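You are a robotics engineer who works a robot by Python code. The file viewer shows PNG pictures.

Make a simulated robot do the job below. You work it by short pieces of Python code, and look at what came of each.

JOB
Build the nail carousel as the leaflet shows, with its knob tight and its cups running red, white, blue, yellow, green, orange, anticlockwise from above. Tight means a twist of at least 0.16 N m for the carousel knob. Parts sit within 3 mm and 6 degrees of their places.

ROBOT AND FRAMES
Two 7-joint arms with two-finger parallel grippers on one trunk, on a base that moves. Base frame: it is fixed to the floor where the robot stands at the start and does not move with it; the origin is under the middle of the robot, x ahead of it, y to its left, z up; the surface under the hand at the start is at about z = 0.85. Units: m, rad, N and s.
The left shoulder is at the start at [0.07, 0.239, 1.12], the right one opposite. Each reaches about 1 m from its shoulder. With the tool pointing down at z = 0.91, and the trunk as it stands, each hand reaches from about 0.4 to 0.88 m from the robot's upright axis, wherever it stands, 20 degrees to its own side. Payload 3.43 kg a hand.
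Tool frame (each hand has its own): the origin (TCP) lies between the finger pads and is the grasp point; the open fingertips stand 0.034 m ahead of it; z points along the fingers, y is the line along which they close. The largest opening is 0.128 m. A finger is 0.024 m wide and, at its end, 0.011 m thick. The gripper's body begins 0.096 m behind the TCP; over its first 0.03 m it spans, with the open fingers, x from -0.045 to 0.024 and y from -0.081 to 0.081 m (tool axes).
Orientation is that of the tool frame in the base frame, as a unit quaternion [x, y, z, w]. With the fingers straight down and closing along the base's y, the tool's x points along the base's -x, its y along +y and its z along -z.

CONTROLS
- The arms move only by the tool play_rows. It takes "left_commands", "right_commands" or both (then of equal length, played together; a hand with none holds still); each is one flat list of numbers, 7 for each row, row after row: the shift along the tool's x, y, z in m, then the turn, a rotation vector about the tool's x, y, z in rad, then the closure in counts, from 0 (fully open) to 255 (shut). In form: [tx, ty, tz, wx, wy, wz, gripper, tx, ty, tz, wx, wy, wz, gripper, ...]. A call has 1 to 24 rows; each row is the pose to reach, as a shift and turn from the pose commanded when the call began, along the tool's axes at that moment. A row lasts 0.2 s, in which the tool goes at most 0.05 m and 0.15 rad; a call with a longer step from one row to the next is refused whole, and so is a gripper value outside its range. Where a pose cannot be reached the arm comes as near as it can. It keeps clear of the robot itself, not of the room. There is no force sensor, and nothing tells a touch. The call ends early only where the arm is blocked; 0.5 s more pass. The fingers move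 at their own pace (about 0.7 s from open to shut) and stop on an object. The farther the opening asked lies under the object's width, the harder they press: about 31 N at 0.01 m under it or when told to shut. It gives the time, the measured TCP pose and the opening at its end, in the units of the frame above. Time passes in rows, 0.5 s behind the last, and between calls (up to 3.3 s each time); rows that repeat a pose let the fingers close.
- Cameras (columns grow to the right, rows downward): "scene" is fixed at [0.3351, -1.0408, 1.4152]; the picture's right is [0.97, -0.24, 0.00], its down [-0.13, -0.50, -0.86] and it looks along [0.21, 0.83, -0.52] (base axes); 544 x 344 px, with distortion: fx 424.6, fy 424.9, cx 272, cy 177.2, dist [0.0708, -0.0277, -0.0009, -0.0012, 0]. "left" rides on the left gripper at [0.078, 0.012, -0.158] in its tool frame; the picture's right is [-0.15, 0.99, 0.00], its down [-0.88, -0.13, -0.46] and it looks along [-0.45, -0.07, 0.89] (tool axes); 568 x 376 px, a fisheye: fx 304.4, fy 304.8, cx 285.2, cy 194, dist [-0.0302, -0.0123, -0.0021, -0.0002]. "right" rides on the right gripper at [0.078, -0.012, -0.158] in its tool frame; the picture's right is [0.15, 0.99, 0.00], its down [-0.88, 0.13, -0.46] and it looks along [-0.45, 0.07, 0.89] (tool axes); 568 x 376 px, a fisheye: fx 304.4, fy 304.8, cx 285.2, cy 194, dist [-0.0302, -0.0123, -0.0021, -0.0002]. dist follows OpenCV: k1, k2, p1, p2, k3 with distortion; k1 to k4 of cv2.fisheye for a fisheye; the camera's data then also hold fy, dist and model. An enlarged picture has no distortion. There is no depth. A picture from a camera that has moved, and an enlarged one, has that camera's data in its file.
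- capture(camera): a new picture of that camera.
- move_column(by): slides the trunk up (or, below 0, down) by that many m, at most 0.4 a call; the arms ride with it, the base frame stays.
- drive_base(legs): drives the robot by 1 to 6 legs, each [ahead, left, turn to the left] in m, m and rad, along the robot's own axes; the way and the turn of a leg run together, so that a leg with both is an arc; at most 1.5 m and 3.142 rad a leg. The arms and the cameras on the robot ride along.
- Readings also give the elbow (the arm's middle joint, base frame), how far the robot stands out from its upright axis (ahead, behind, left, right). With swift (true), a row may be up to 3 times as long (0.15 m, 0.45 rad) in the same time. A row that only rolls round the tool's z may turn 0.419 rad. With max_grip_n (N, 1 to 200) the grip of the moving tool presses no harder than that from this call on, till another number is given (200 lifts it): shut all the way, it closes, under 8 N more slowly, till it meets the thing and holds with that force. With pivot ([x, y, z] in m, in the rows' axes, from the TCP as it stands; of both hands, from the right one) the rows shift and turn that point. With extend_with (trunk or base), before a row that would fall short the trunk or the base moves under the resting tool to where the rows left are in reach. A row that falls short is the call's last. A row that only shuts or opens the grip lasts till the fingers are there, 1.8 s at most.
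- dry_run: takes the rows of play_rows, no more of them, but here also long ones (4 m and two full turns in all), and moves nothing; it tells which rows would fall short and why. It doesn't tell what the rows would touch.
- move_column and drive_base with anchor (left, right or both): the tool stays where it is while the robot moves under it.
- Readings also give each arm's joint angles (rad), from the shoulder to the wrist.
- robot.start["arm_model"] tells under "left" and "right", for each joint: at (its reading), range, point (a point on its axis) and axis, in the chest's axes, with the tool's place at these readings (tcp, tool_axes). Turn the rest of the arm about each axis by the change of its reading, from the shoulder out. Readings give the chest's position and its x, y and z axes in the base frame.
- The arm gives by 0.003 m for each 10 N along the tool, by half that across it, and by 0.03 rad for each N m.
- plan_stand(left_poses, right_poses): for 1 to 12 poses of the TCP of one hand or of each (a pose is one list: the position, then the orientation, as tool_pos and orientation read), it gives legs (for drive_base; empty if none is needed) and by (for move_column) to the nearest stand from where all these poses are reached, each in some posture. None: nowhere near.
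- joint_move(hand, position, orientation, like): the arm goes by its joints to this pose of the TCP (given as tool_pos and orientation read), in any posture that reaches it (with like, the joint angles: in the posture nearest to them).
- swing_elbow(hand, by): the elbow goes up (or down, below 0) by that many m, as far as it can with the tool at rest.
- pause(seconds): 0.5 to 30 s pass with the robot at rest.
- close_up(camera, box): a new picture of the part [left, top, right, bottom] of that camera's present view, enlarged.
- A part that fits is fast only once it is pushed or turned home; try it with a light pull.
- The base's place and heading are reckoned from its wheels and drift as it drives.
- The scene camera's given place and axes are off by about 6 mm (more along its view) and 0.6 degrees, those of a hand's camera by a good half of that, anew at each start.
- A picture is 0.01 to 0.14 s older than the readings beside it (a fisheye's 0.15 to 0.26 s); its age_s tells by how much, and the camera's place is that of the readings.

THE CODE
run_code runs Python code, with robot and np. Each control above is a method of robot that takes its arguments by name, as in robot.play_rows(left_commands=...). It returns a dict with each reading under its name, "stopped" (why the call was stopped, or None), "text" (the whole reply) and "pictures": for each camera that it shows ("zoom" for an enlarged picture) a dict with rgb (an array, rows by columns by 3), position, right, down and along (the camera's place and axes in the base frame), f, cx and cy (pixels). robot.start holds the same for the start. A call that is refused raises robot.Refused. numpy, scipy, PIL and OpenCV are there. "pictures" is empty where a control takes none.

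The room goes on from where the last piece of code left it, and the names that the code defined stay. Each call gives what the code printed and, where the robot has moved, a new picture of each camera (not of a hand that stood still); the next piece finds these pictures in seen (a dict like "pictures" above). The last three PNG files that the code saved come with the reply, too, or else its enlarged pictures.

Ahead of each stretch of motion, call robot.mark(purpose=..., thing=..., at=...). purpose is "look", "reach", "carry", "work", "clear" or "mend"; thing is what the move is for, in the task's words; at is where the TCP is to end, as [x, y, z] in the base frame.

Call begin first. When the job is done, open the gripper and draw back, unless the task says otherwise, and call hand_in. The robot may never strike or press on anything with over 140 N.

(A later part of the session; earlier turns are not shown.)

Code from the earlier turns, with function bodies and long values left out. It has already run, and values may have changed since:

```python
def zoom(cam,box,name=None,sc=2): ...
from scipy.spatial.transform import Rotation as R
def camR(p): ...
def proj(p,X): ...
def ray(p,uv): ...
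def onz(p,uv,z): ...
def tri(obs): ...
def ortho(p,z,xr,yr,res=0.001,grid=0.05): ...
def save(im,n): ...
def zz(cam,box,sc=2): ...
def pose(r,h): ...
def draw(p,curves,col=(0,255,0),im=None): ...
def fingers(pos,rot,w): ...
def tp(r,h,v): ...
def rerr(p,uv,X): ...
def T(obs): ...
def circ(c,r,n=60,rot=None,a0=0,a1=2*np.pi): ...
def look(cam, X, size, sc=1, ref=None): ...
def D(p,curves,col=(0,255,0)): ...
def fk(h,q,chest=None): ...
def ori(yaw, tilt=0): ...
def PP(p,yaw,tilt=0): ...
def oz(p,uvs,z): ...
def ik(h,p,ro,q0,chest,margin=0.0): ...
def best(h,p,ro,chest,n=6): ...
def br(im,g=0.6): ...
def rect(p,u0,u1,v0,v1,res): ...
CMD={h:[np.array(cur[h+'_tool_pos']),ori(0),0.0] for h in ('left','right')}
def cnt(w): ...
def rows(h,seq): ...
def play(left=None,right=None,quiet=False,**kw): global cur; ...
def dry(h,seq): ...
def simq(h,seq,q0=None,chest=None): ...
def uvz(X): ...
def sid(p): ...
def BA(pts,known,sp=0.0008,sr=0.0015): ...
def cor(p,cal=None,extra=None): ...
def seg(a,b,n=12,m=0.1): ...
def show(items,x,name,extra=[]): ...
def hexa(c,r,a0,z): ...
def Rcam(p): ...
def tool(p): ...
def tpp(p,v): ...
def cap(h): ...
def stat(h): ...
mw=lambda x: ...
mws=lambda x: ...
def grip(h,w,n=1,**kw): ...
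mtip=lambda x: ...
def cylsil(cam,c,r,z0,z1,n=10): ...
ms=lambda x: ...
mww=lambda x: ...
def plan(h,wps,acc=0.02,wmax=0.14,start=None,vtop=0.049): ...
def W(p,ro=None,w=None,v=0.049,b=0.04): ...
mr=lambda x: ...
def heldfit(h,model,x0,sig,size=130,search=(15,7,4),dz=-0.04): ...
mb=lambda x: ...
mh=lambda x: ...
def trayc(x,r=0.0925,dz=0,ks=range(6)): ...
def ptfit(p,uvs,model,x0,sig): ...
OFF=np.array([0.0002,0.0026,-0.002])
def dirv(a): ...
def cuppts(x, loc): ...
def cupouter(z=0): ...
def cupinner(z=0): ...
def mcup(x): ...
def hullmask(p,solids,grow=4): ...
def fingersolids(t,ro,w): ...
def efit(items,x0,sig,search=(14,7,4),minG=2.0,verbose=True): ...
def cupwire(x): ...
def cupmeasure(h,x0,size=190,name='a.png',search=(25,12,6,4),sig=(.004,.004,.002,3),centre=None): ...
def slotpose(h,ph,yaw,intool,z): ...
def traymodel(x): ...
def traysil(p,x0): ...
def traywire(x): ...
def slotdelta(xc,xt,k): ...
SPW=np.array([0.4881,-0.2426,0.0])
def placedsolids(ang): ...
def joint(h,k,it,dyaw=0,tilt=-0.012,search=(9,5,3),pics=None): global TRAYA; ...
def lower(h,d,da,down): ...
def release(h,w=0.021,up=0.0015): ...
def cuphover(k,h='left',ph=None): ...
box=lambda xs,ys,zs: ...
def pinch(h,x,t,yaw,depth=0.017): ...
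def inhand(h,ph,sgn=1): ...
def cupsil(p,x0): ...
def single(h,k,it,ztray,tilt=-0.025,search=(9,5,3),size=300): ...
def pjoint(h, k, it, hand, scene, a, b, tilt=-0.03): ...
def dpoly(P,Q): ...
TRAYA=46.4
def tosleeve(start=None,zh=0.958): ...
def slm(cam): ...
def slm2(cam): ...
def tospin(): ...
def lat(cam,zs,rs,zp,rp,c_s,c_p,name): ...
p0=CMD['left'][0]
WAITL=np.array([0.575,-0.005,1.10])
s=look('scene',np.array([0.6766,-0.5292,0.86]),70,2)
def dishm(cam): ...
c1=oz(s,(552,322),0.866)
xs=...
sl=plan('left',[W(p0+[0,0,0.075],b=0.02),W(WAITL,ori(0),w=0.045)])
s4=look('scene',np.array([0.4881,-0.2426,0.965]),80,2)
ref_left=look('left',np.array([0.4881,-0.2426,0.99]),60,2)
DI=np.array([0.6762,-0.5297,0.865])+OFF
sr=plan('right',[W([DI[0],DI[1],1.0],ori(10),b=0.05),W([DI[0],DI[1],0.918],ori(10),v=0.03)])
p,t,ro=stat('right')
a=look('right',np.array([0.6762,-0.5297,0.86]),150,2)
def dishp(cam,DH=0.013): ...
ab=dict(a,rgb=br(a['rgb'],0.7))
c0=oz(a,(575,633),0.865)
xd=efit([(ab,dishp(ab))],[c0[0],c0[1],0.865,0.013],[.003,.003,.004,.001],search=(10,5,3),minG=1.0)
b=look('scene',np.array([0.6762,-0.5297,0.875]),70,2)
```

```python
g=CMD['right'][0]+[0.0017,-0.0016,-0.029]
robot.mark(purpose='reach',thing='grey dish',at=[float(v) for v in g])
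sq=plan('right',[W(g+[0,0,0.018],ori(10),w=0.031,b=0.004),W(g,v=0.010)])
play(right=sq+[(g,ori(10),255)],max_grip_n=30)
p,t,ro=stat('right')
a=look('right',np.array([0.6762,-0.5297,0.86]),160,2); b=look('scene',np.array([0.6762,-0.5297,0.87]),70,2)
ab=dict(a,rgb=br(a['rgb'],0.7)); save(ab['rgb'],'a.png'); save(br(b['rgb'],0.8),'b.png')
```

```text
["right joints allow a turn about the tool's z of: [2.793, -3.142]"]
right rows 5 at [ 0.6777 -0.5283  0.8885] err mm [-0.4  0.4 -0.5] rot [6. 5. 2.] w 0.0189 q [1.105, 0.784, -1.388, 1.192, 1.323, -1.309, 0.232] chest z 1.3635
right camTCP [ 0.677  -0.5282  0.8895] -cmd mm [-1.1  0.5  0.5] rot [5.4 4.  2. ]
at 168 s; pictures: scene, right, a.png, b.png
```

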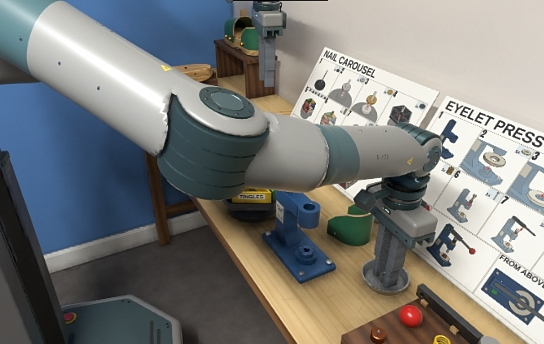

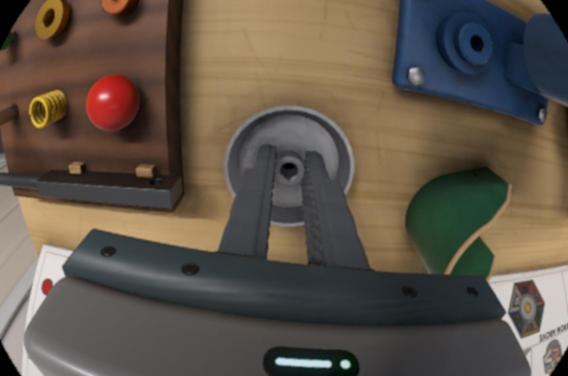

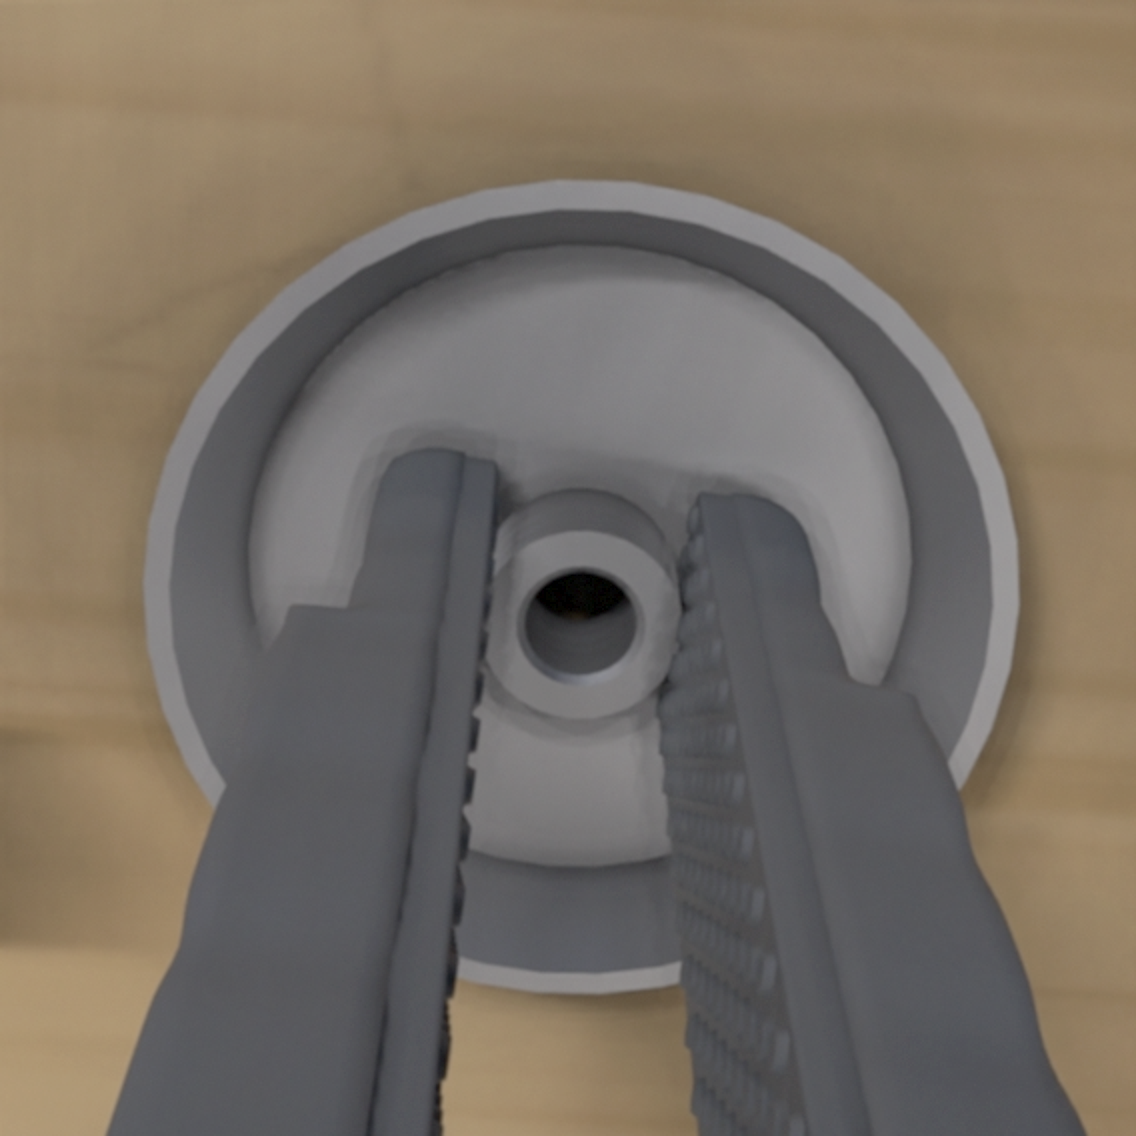

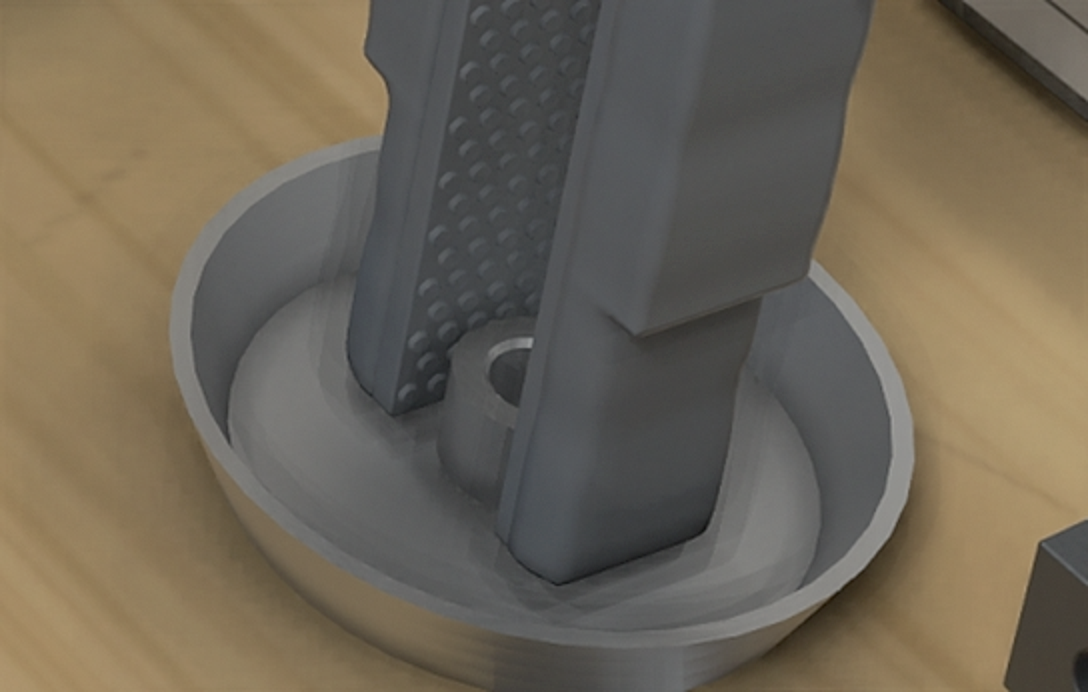

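```python
c0=oz(a,(579,623),0.864)
xd=efit([(ab,dishp(ab))],[c0[0],c0[1],0.864,0.013],[.003,.003,.004,.001],search=(10,5,3),minG=1.0)
itd=ro.inv().apply(xd[:3]-t); print('in tool',itd)
g0=CMD['right'][0]
tg=np.array([0.4893,-0.2398,1.0585])-np.r_[ori(10).apply([itd[0]+0.0006,0,0])[:2],0]
sq=plan('right',[W(g0+[0,0,0.09],b=0.05),W([0.66,-0.33,1.07],b=0.08),W([0.56,-0.245,1.078],b=0.04),W([tg[0],tg[1],1.074],b=0.008),W(tg,v=0.015)])
for s_,q in zip(sq,simq('right',sq)): print(s_[0],q[0].round(2),np.round(q[1],4),np.round(q[2],3))
dry('right',sq); print(tg)
```

```text
fit [ 0.6776 -0.5278  0.865   0.013 ] n 172 inl 0.97 med 0.49
in tool [-0.0008  0.0001  0.0245]
[ 0.6781 -0.5287  0.8978] [ 1.11  0.78 -1.39  1.19  1.32 -1.32  0.24] 0.0 [ 0.368 -0.629  1.226]
[ 0.6781 -0.5287  0.9243] [ 1.14  0.81 -1.38  1.24  1.33 -1.36  0.25] 0.0 [ 0.367 -0.636  1.238]
[ 0.6775 -0.522   0.9662] [ 1.19  0.83 -1.37  1.31  1.35 -1.43  0.29] 0.0 [ 0.367 -0.644  1.257]
[ 0.6745 -0.4892  0.9971] [ 1.23  0.82 -1.37  1.4   1.36 -1.49  0.39] 0.0 [ 0.374 -0.64   1.268]
[ 0.6707 -0.4475  1.0162] [ 1.26  0.78 -1.36  1.46  1.36 -1.53  0.49] 0.0 [ 0.386 -0.629  1.272]
[ 0.6669 -0.4057  1.0353] [ 1.28  0.74 -1.36  1.52  1.36 -1.57  0.58] 0.0 [ 0.4   -0.614  1.277]
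[ 0.6608 -0.364   1.0537] [ 1.31  0.69 -1.36  1.56  1.37 -1.61  0.68] 0.0 [ 0.415 -0.596  1.282]
[ 0.6428 -0.3241  1.0671] [ 1.32  0.65 -1.36  1.64  1.38 -1.65  0.79] 0.0 [ 0.425 -0.582  1.284]
[ 0.6128 -0.2899  1.0738] [ 1.32  0.62 -1.36  1.75  1.39 -1.67  0.92] 0.0 [ 0.43  -0.573  1.283]
[ 0.5774 -0.2606  1.0765] [ 1.31  0.6  -1.36  1.86  1.39 -1.69  1.05] 0.0 [ 0.435 -0.565  1.279]
[ 0.5354 -0.2437  1.0765] [ 1.3   0.6  -1.37  1.99  1.39 -1.71  1.19] 0.0 [ 0.434 -0.564  1.273]
[ 0.5021 -0.2408  1.0747] [ 1.29  0.61 -1.37  2.1   1.39 -1.71  1.28] 0.0 [ 0.43  -0.568  1.268]
[ 0.4892 -0.2398  1.067 ] [ 1.27  0.61 -1.38  2.13  1.37 -1.71  1.31] 0.0 [ 0.428 -0.57   1.262]
[ 0.4891 -0.2398  1.0585] [ 1.26  0.62 -1.39  2.13  1.35 -1.7   1.3 ] 0.0 [ 0.426 -0.57   1.258]
right 14 every row is in reach
[ 0.4891 -0.2398  1.0585]
at 168 s; pictures: scene
```

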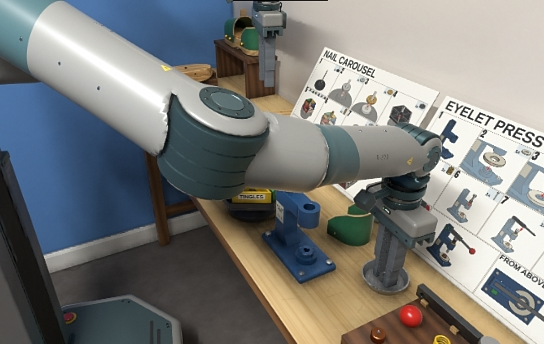

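```python
robot.mark(purpose='carry',thing='grey dish',at=[float(tg[0]),float(tg[1]),1.021])
play(right=sq)
p,t,ro=stat('right')
a=look('right',np.array([0.4885,-0.241,1.0]),230,2); c=look('left',np.array([0.4881,-0.2426,1.0]),100,2)
ab=dict(a,rgb=br(a['rgb'],0.7)); cb=dict(c,rgb=br(c['rgb'],0.7))
save(ab['rgb'],'a.png');save(cb['rgb'],'c.png')
```

```text
["right joints allow a turn about the tool's z of: [1.745, -4.363]"]
right rows 14 at [ 0.4908 -0.2395  1.0599] err mm [1.7 0.3 1.4] rot [2. 2. 4.] w 0.0189 q [1.283, 0.618, -1.401, 2.138, 1.37, -1.693, 1.312] chest z 1.3617
right camTCP [ 0.4901 -0.2394  1.0601] -cmd mm [1.  0.4 1.6] rot [-0.3  1.4  1.5]
at 172 s; pictures: scene, right, a.png, c.png
```

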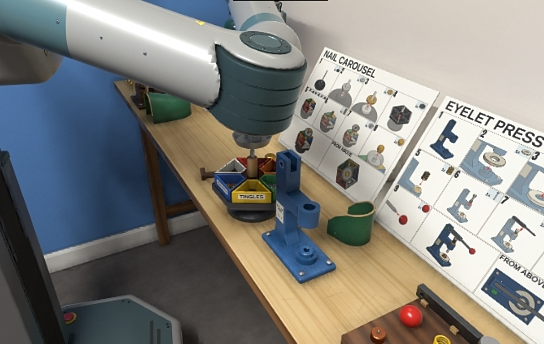

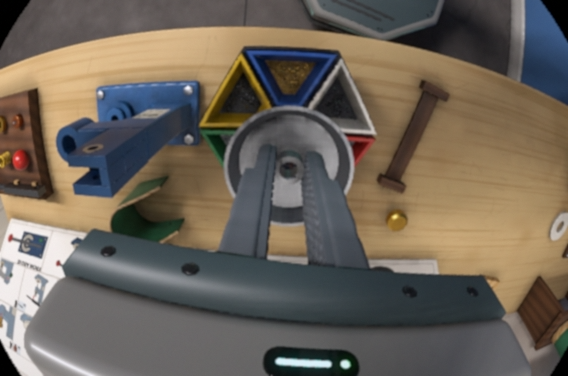

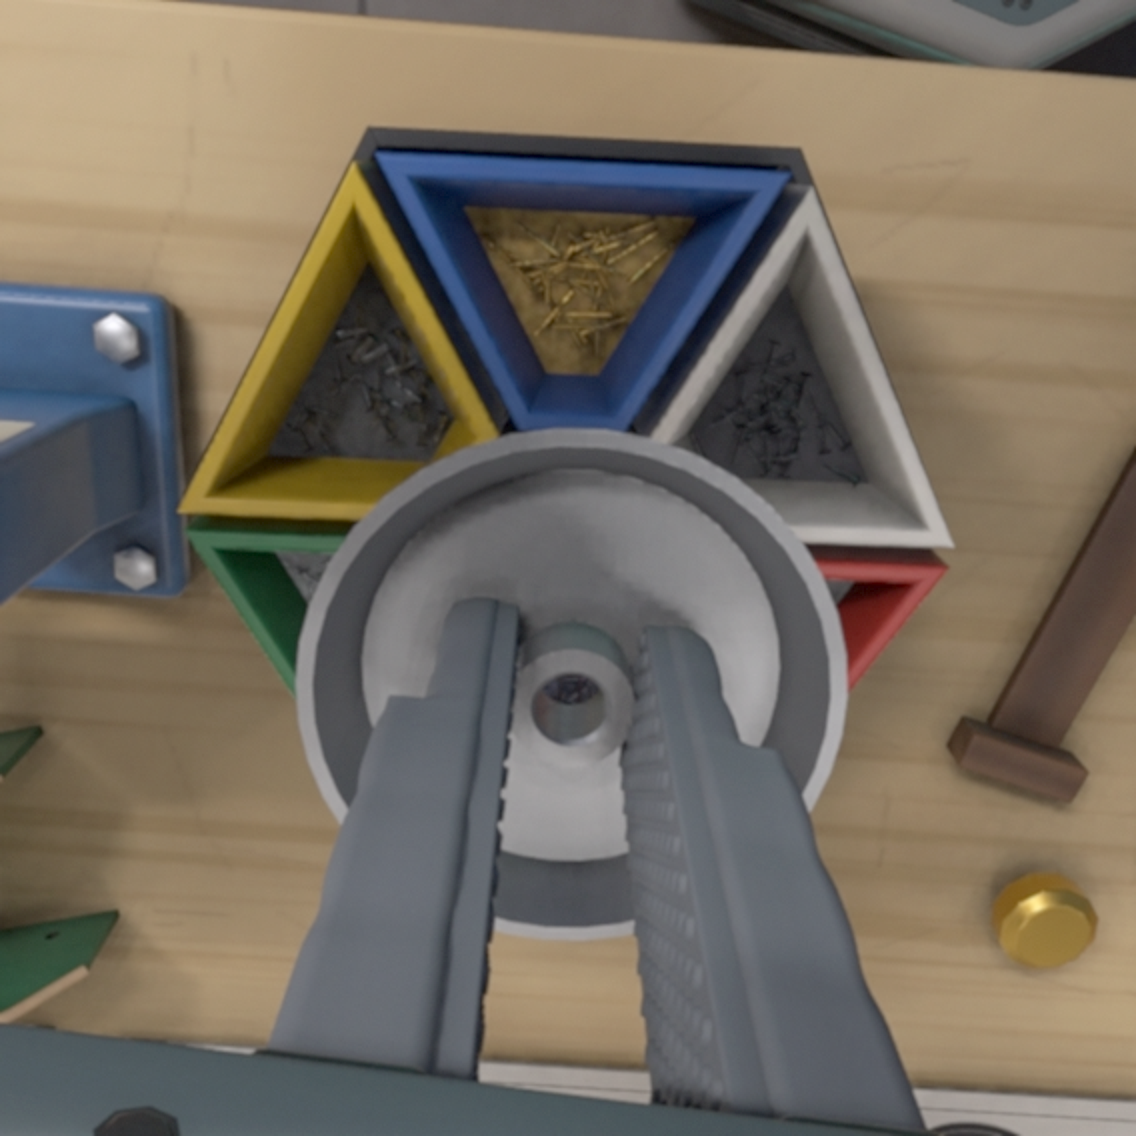

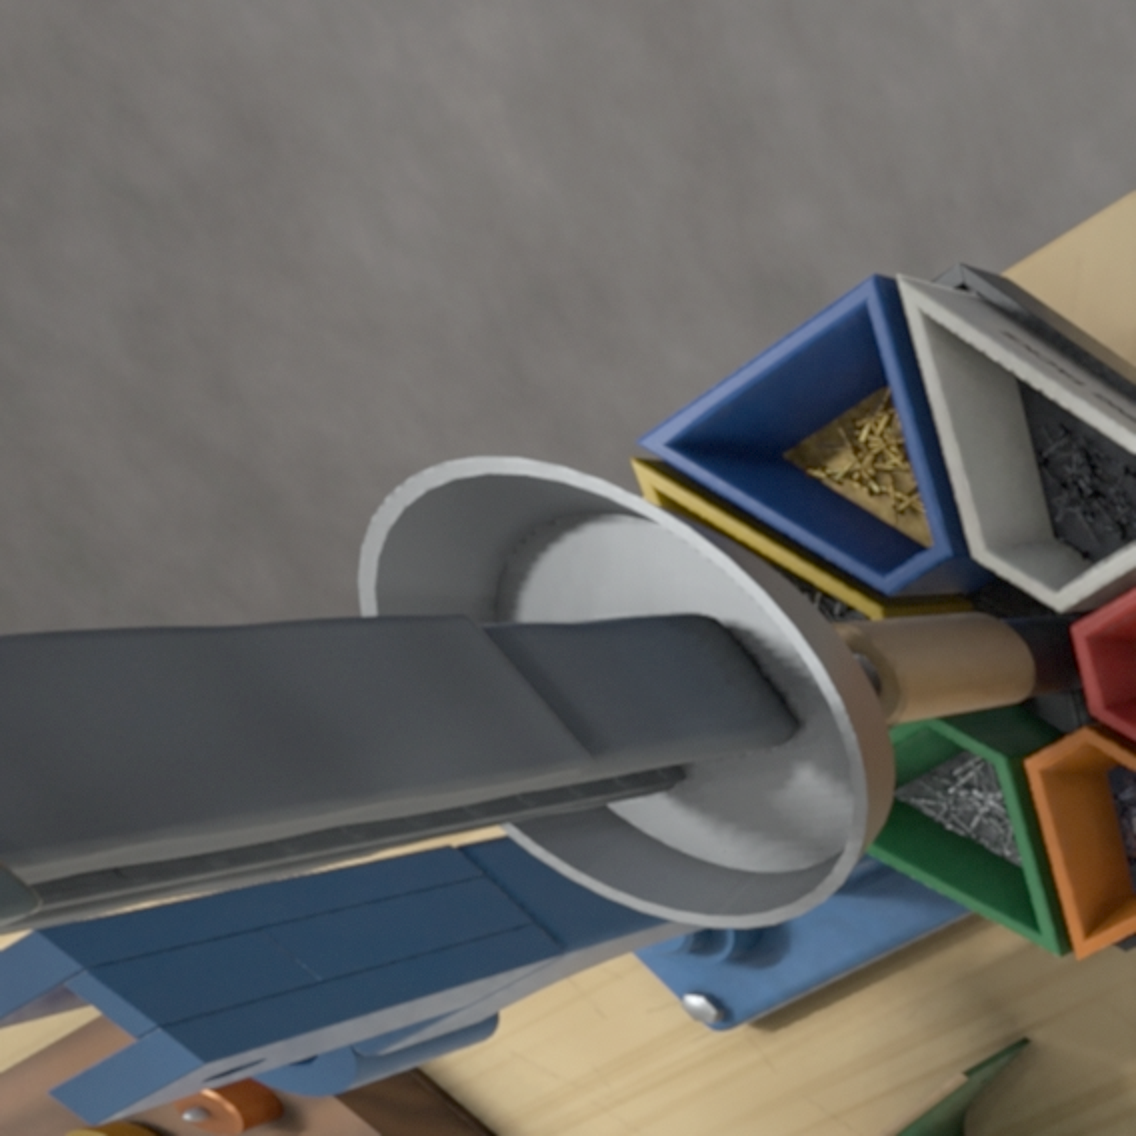

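```python
b=look('scene',np.array([0.4881,-0.2426,1.005]),70,2); bb=dict(b,rgb=br(b['rgb'],0.8)); save(bb['rgb'],'b0.png')
# left camera: spindle from the reference picture, dish rim now
tipl=oz(ref_left,(541,670),1.0114); print('tip by left cam',tipl)
def rimm(x):
    rot=R.from_rotvec([x[3],x[4],0]); return [circ(x[:3],0.0428,72,rot),circ(x[:3],0.0403,72,rot)]
m_=np.zeros(cb['rgb'].shape[:2],bool); m_[610:860,:560]=True; cb['mask']=m_
xl=efit([(cb,rimm)],[tipl[0],tipl[1],1.035,0,0],[.004,.004,.003,.02,.02],search=(24,12,6,3),minG=1.0)
save(D(cb,rimm(xl)+[seg([*tipl[:2],0.94],[*tipl[:2],1.04],10,0)]),'c.png'); print('dish-tip by left',(xl[:2]-tipl[:2])*1e3)
c0=oz(a,(571,704),1.036)
xr=efit([(ab,dishp(ab))],[c0[0],c0[1],1.036,0.013],[.003,.003,.004,.001],search=(10,5,3),minG=1.0); print('in tool',ro.inv().apply(xr[:3]-t))
pc=[oz(a,(369,127),0.9143),oz(a,(801,148),0.9143)]; print(pc,np.linalg.norm(pc[0]-pc[1]), trayc([*SPW[:2],0.9143,TRAYA,0,0],0.0922,0,[2,3]))
```

```text
tip by left cam [ 0.49   -0.2393  1.0114]
fit [ 0.4909 -0.2394  1.0344 -0.0019 -0.003 ] n 118 inl 1.0 med 0.54
dish-tip by left [ 0.9143 -0.0633]
fit [ 0.4908 -0.2393  1.0356  0.0128] n 172 inl 0.94 med 0.48
in tool [-0.0007 -0.      0.0245]
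[array([ 0.4263, -0.3061,  0.9143]), array([ 0.4005, -0.2179,  0.9143])] 0.09196624732136192 [[ 0.3985 -0.2209  0.9143]
 [ 0.4245 -0.3094  0.9143]]
at 172 s; pictures: b0.png, c.png
```

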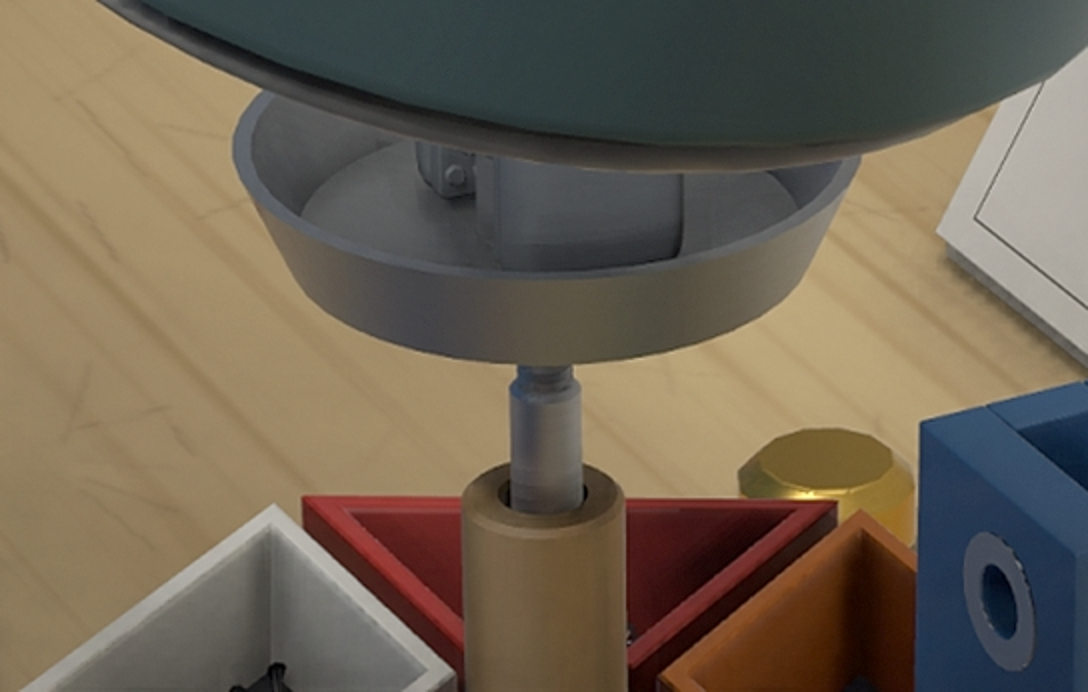

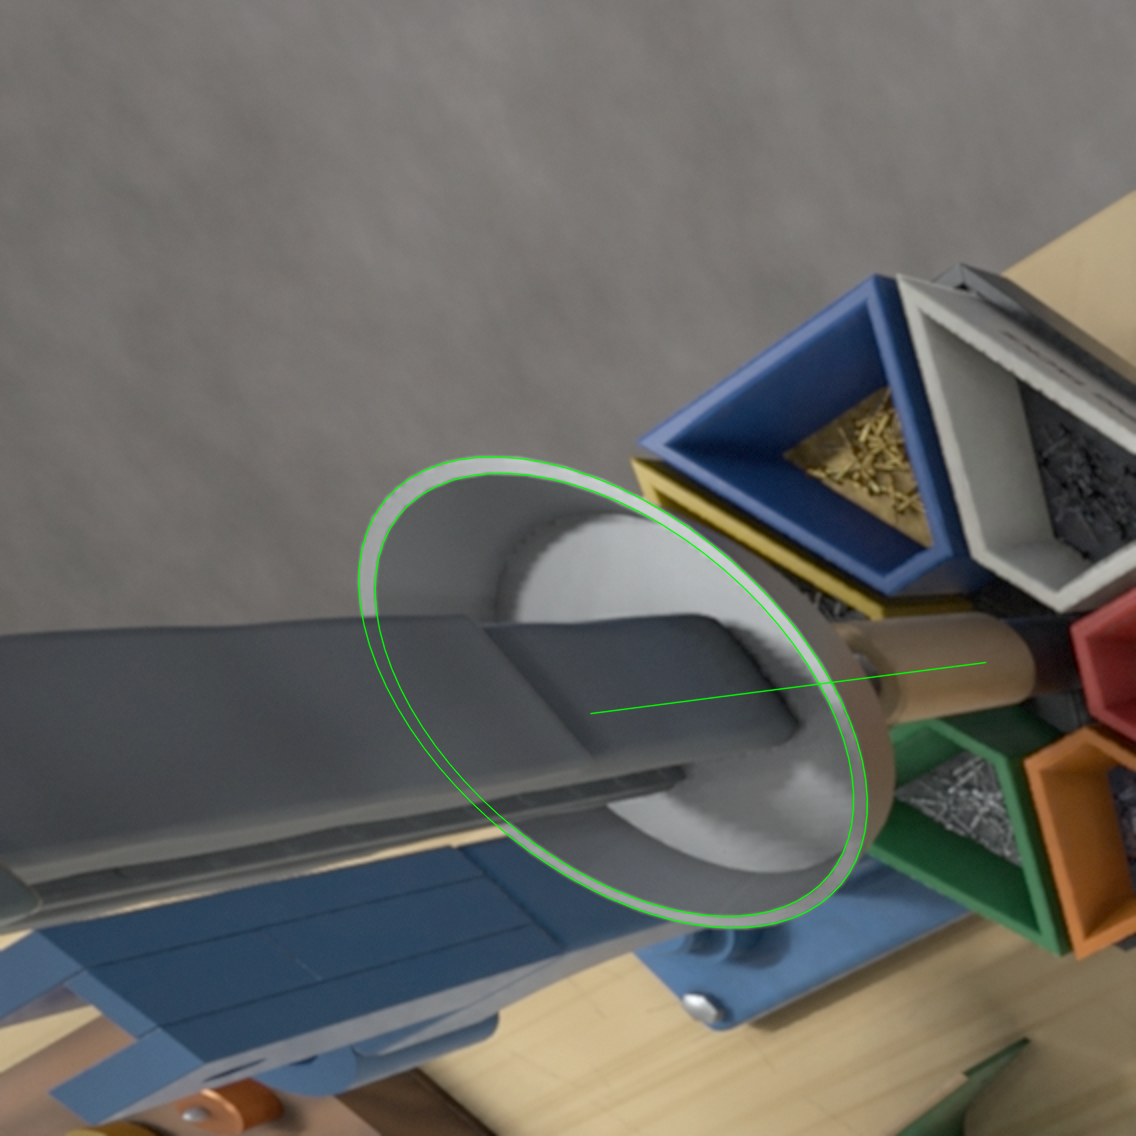

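```python
xy=tg[:2]+[-0.0007,-0.0001]
robot.mark(purpose='carry',thing='grey dish',at=[float(xy[0]),float(xy[1]),1.0212])
sq=plan('right',[W([*xy,1.054],v=0.005,b=0.001),W([*xy,1.0212],v=0.006)])
play(right=sq)
p,t,ro=stat('right')
a=look('right',np.array([0.4885,-0.241,0.99]),200,2); c=look('left',np.array([0.4881,-0.2426,0.99]),90,2); b=look('scene',np.array([0.4881,-0.2426,0.985]),70,2)
ab=dict(a,rgb=br(a['rgb'],0.7)); cb=dict(c,rgb=br(c['rgb'],0.7)); bb=dict(b,rgb=br(b['rgb'],0.8))
save(ab['rgb'],'a.png');save(bb['rgb'],'b.png');save(cb['rgb'],'c.png')
```

```text
["right joints allow a turn about the tool's z of: [1.745, -4.363]"]
right rows 7 at [ 0.4891 -0.2393  1.0221] err mm [0.7 0.6 0.9] rot [2. 2. 2.] w 0.0189 q [1.223, 0.62, -1.436, 2.117, 1.292, -1.655, 1.292] chest z 1.3618
right camTCP [ 0.4898 -0.2402  1.022 ] -cmd mm [ 1.3 -0.2  0.8] rot [1.2 3.  1.6]
at 174 s; pictures: scene, right, a.png, b.png, c.png
```

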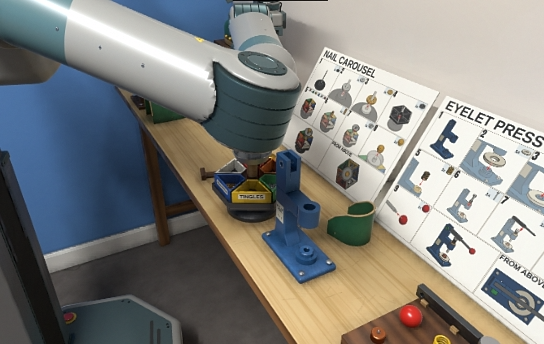

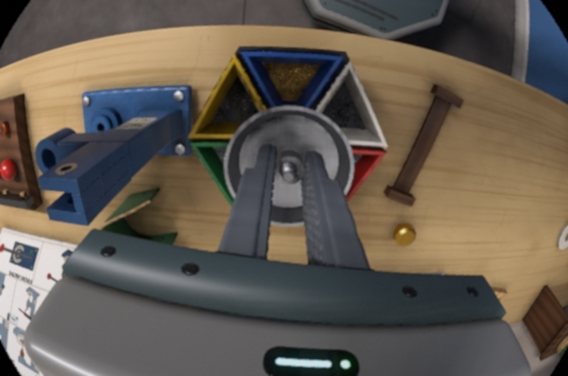

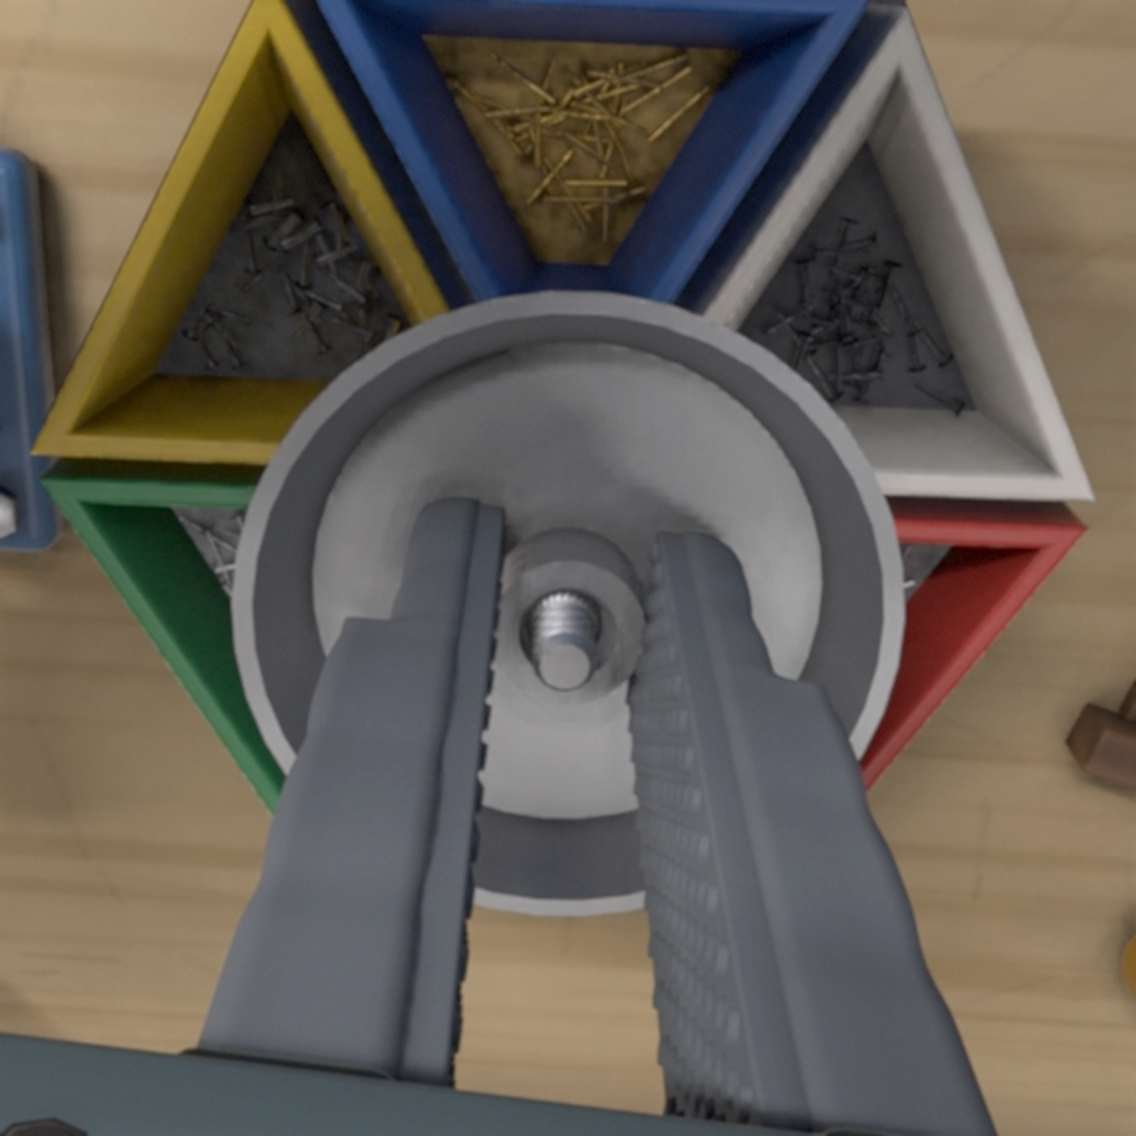

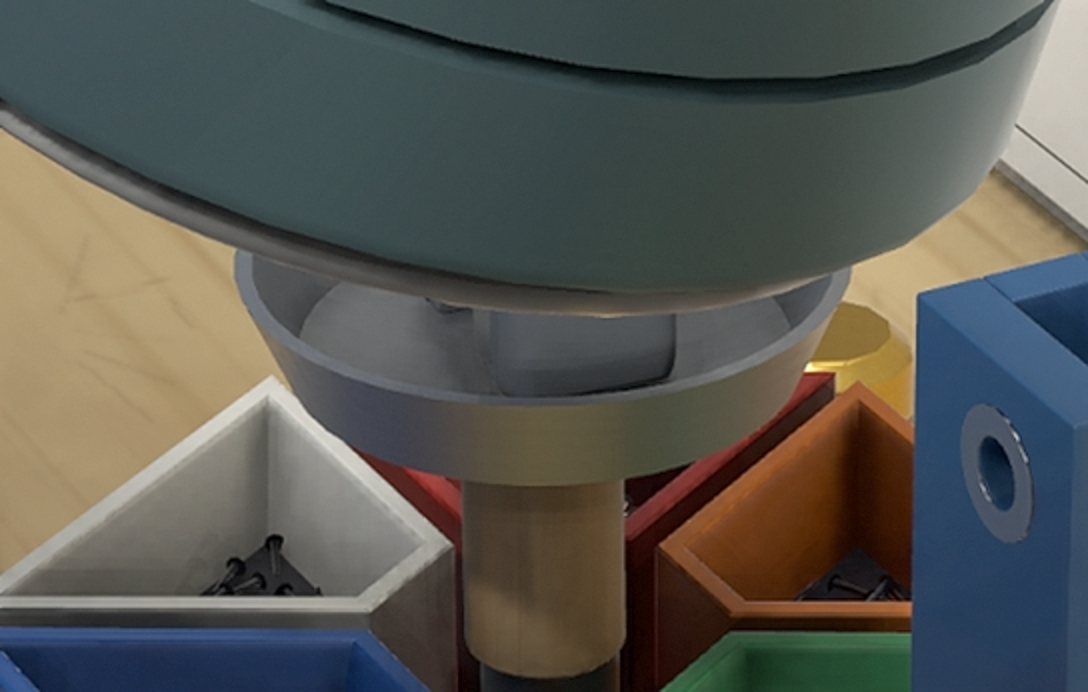

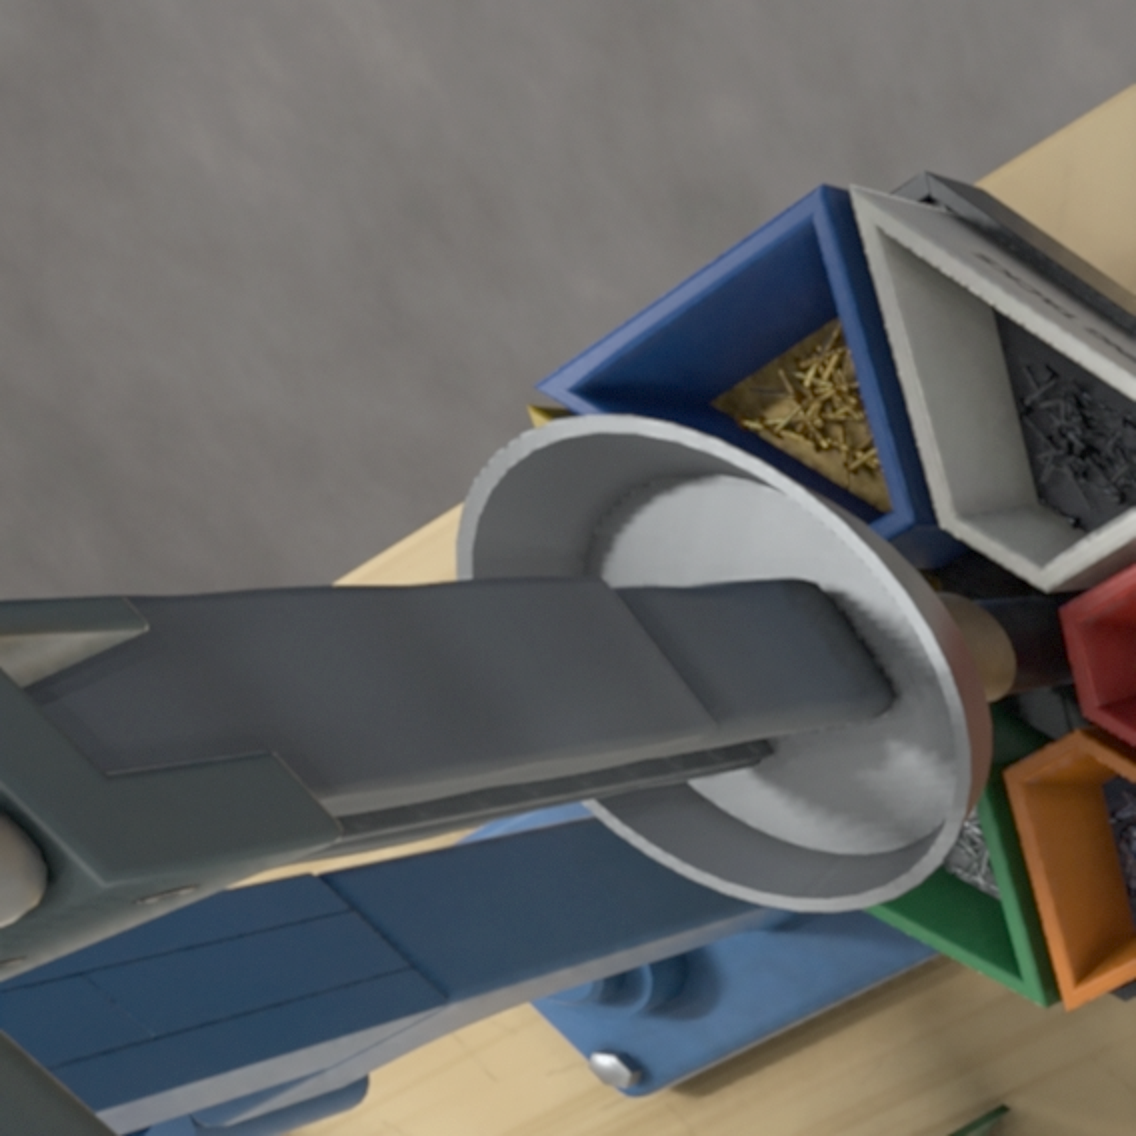

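```python
p0=CMD['right'][0]
robot.mark(purpose='clear',thing='grey dish',at=[0.65,-0.53,1.13])
release('right',w=0.032,up=0.0)
sr=plan('right',[W(p0+[0,0,0.06],b=0.025),W([0.60,-0.30,1.13],b=0.08),W([0.65,-0.53,1.13],ori(10),w=0.034)])
play(right=sr)
b=look('scene',np.array([0.4881,-0.2426,0.985]),70,2); save(br(b['rgb'],0.8),'b.png')
k1=look('left',np.array([0.5769,-0.0453,0.868]),50,2); save(br(k1['rgb'],0.8),'k1.png')
c=look('left',np.array([0.4881,-0.2426,0.99]),80,2); save(br(c['rgb'],0.8),'c.png')
```

```text
open 0.032
["right joints allow a turn about the tool's z of: [2.618, -3.316]"]
right rows 11 at [ 0.6503 -0.5306  1.1288] err mm [ 0.3 -0.6 -1.2] rot [2. 0. 4.] w 0.034 q [1.403, 0.948, -1.293, 1.531, 1.463, -1.703, 0.384] chest z 1.3649
at 178 s; pictures: scene, right, b.png, k1.png, c.png
```

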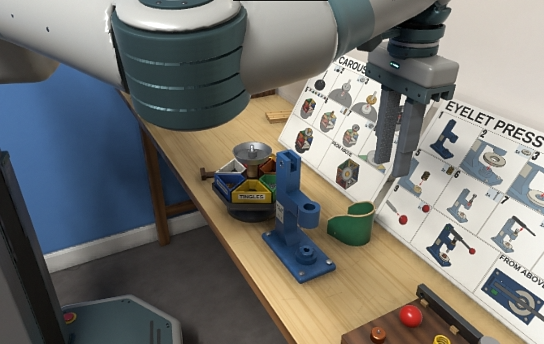

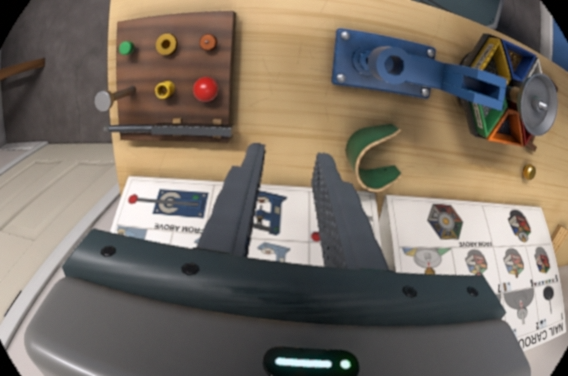

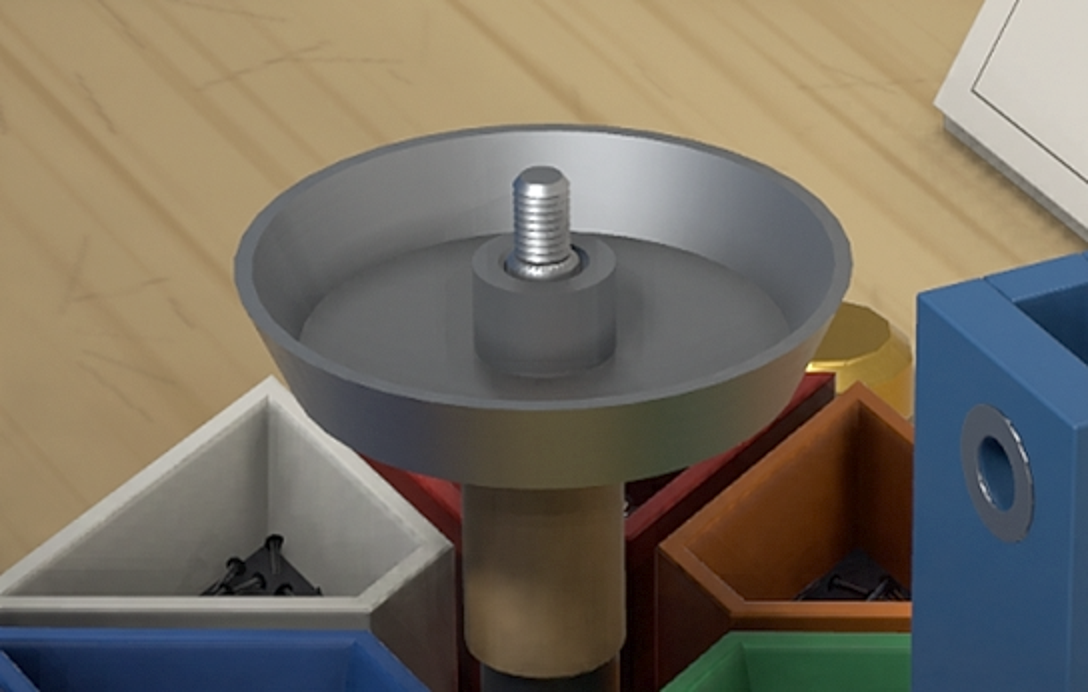

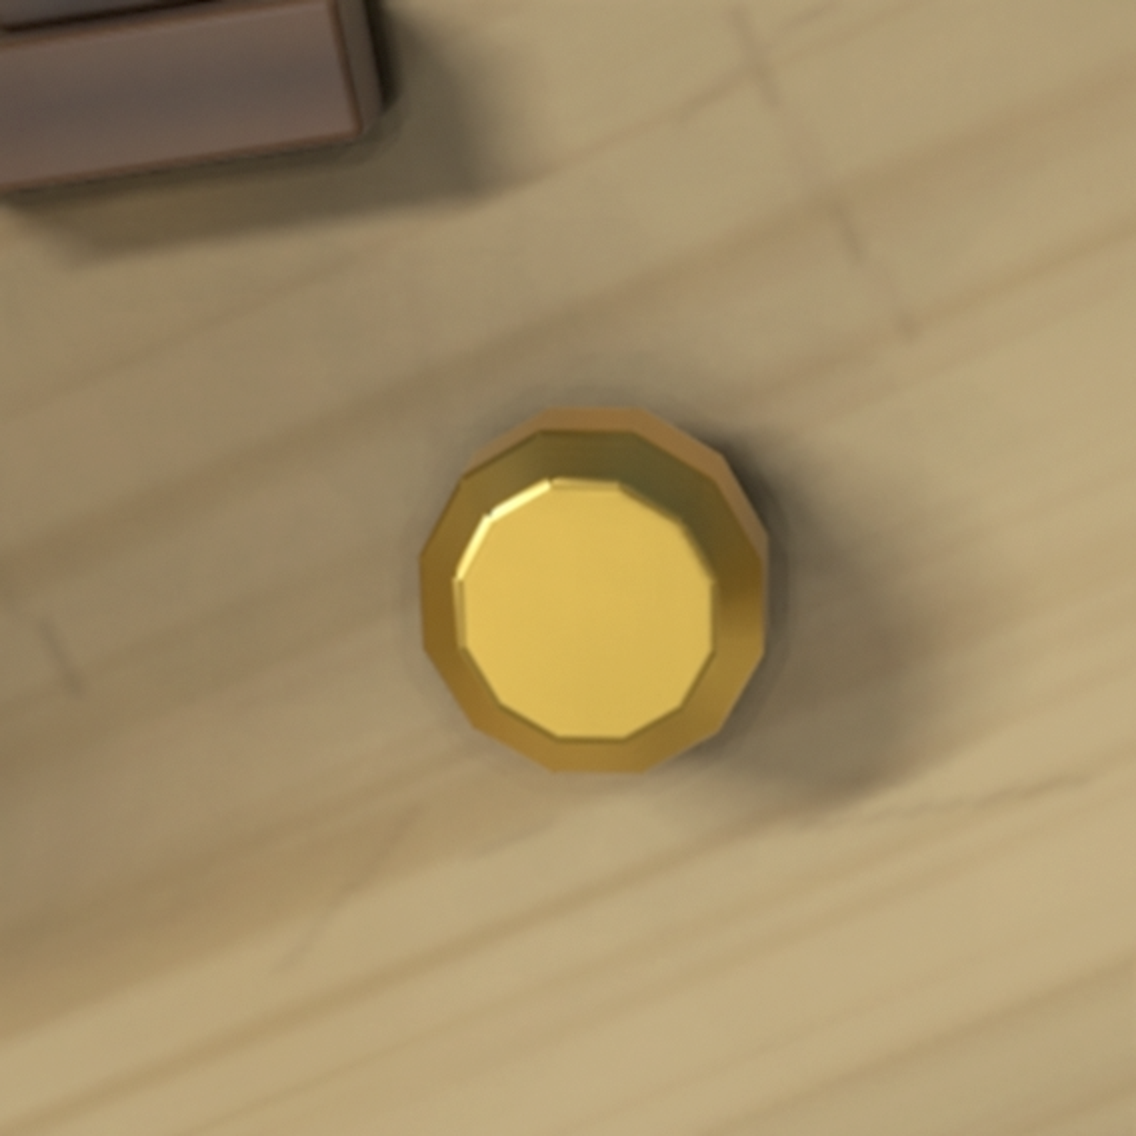

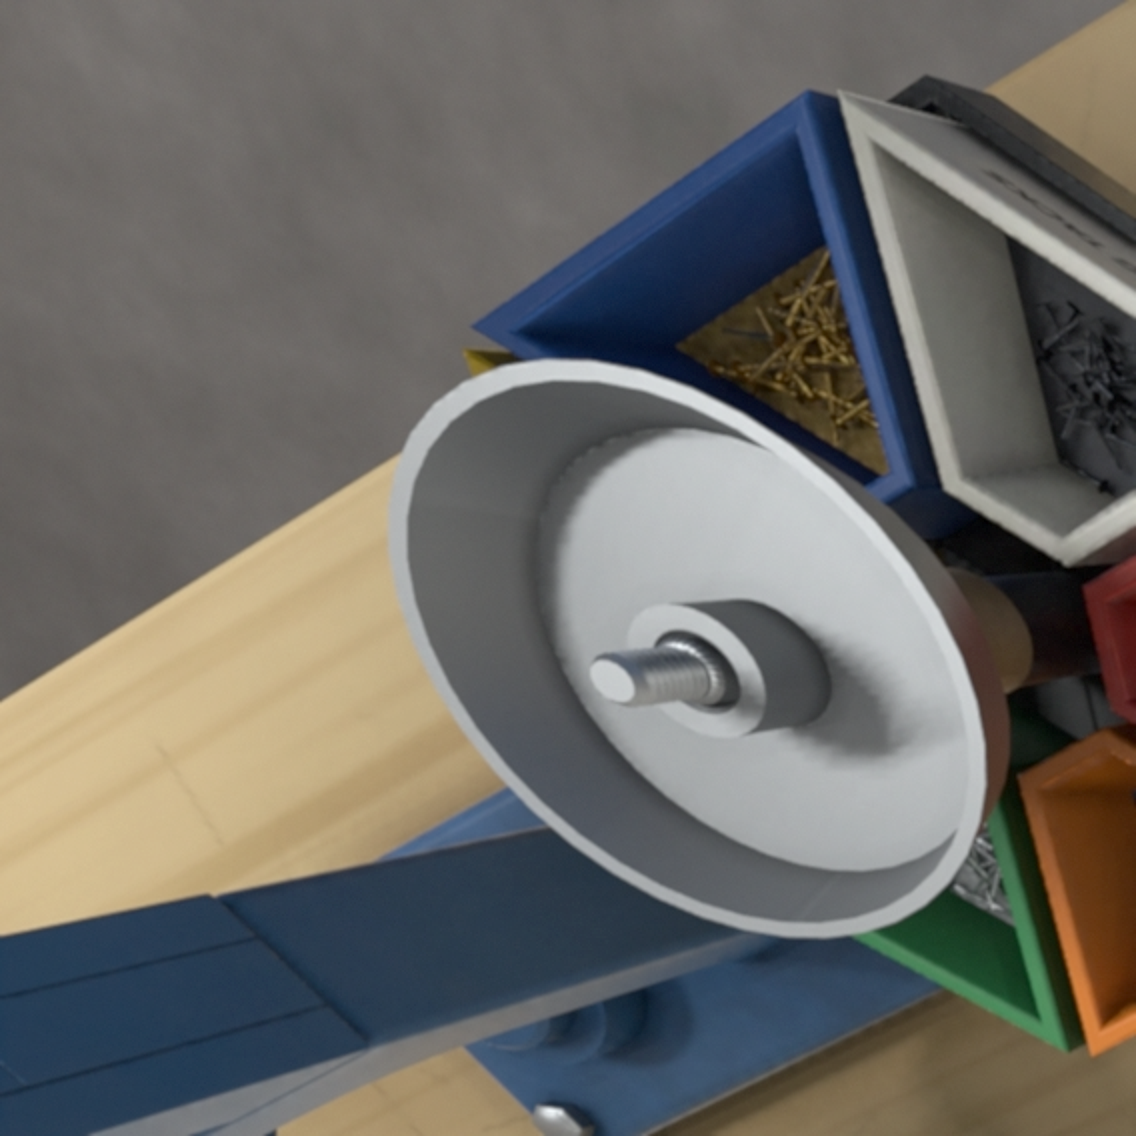

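```python
k2=look('right',np.array([0.5769,-0.0453,0.863]),36,2); k2b=dict(k2,rgb=br(k2['rgb'],0.7)); save(k2b['rgb'],'k2.png')
def poly(c,r,ang,n=12,idx=None):
    A=np.radians(ang)+np.arange(n+1)*2*np.pi/n; P_=np.array(c)+np.c_[r*np.cos(A),r*np.sin(A),0*A]
    return [seg(P_[i],P_[i+1],5,0.15) for i in (range(n) if idx is None else idx)]
pts=[(541,431),(636,433),(464,477),(420,558),(424,648),(555,772),(641,772),(724,726),(767,641)]
P_=np.array([oz(k1,u,0.869) for u in pts]); 
A_=np.c_[2*P_[:,:2],np.ones(len(P_))]; s_=np.linalg.lstsq(A_,(P_[:,:2]**2).sum(1),rcond=None)[0]; cc=s_[:2]; rr=np.sqrt(s_[2]+cc@cc)
an=np.degrees(np.arctan2(*(P_[:,:2]-cc).T[::-1])); print(cc,rr,an%30)
print('top',oz(k1,(587,613),0.874))
sc_=look('scene',np.array([0.74,-0.25,1.0]),90,2); save(sc_['rgb'],'s.png')
l8=look('right',np.array([0.78,-0.27,0.95]),110,2); save(l8['rgb'],'l8.png')
```

```text
[ 0.5788 -0.0443] 0.015825592685695722 [ 6.0788  5.2156  5.8382  6.4451  5.7612  6.442   5.526   8.0698 10.0881]
top [ 0.5784 -0.0443  0.874 ]
at 178 s; pictures: k2.png, s.png, l8.png
```

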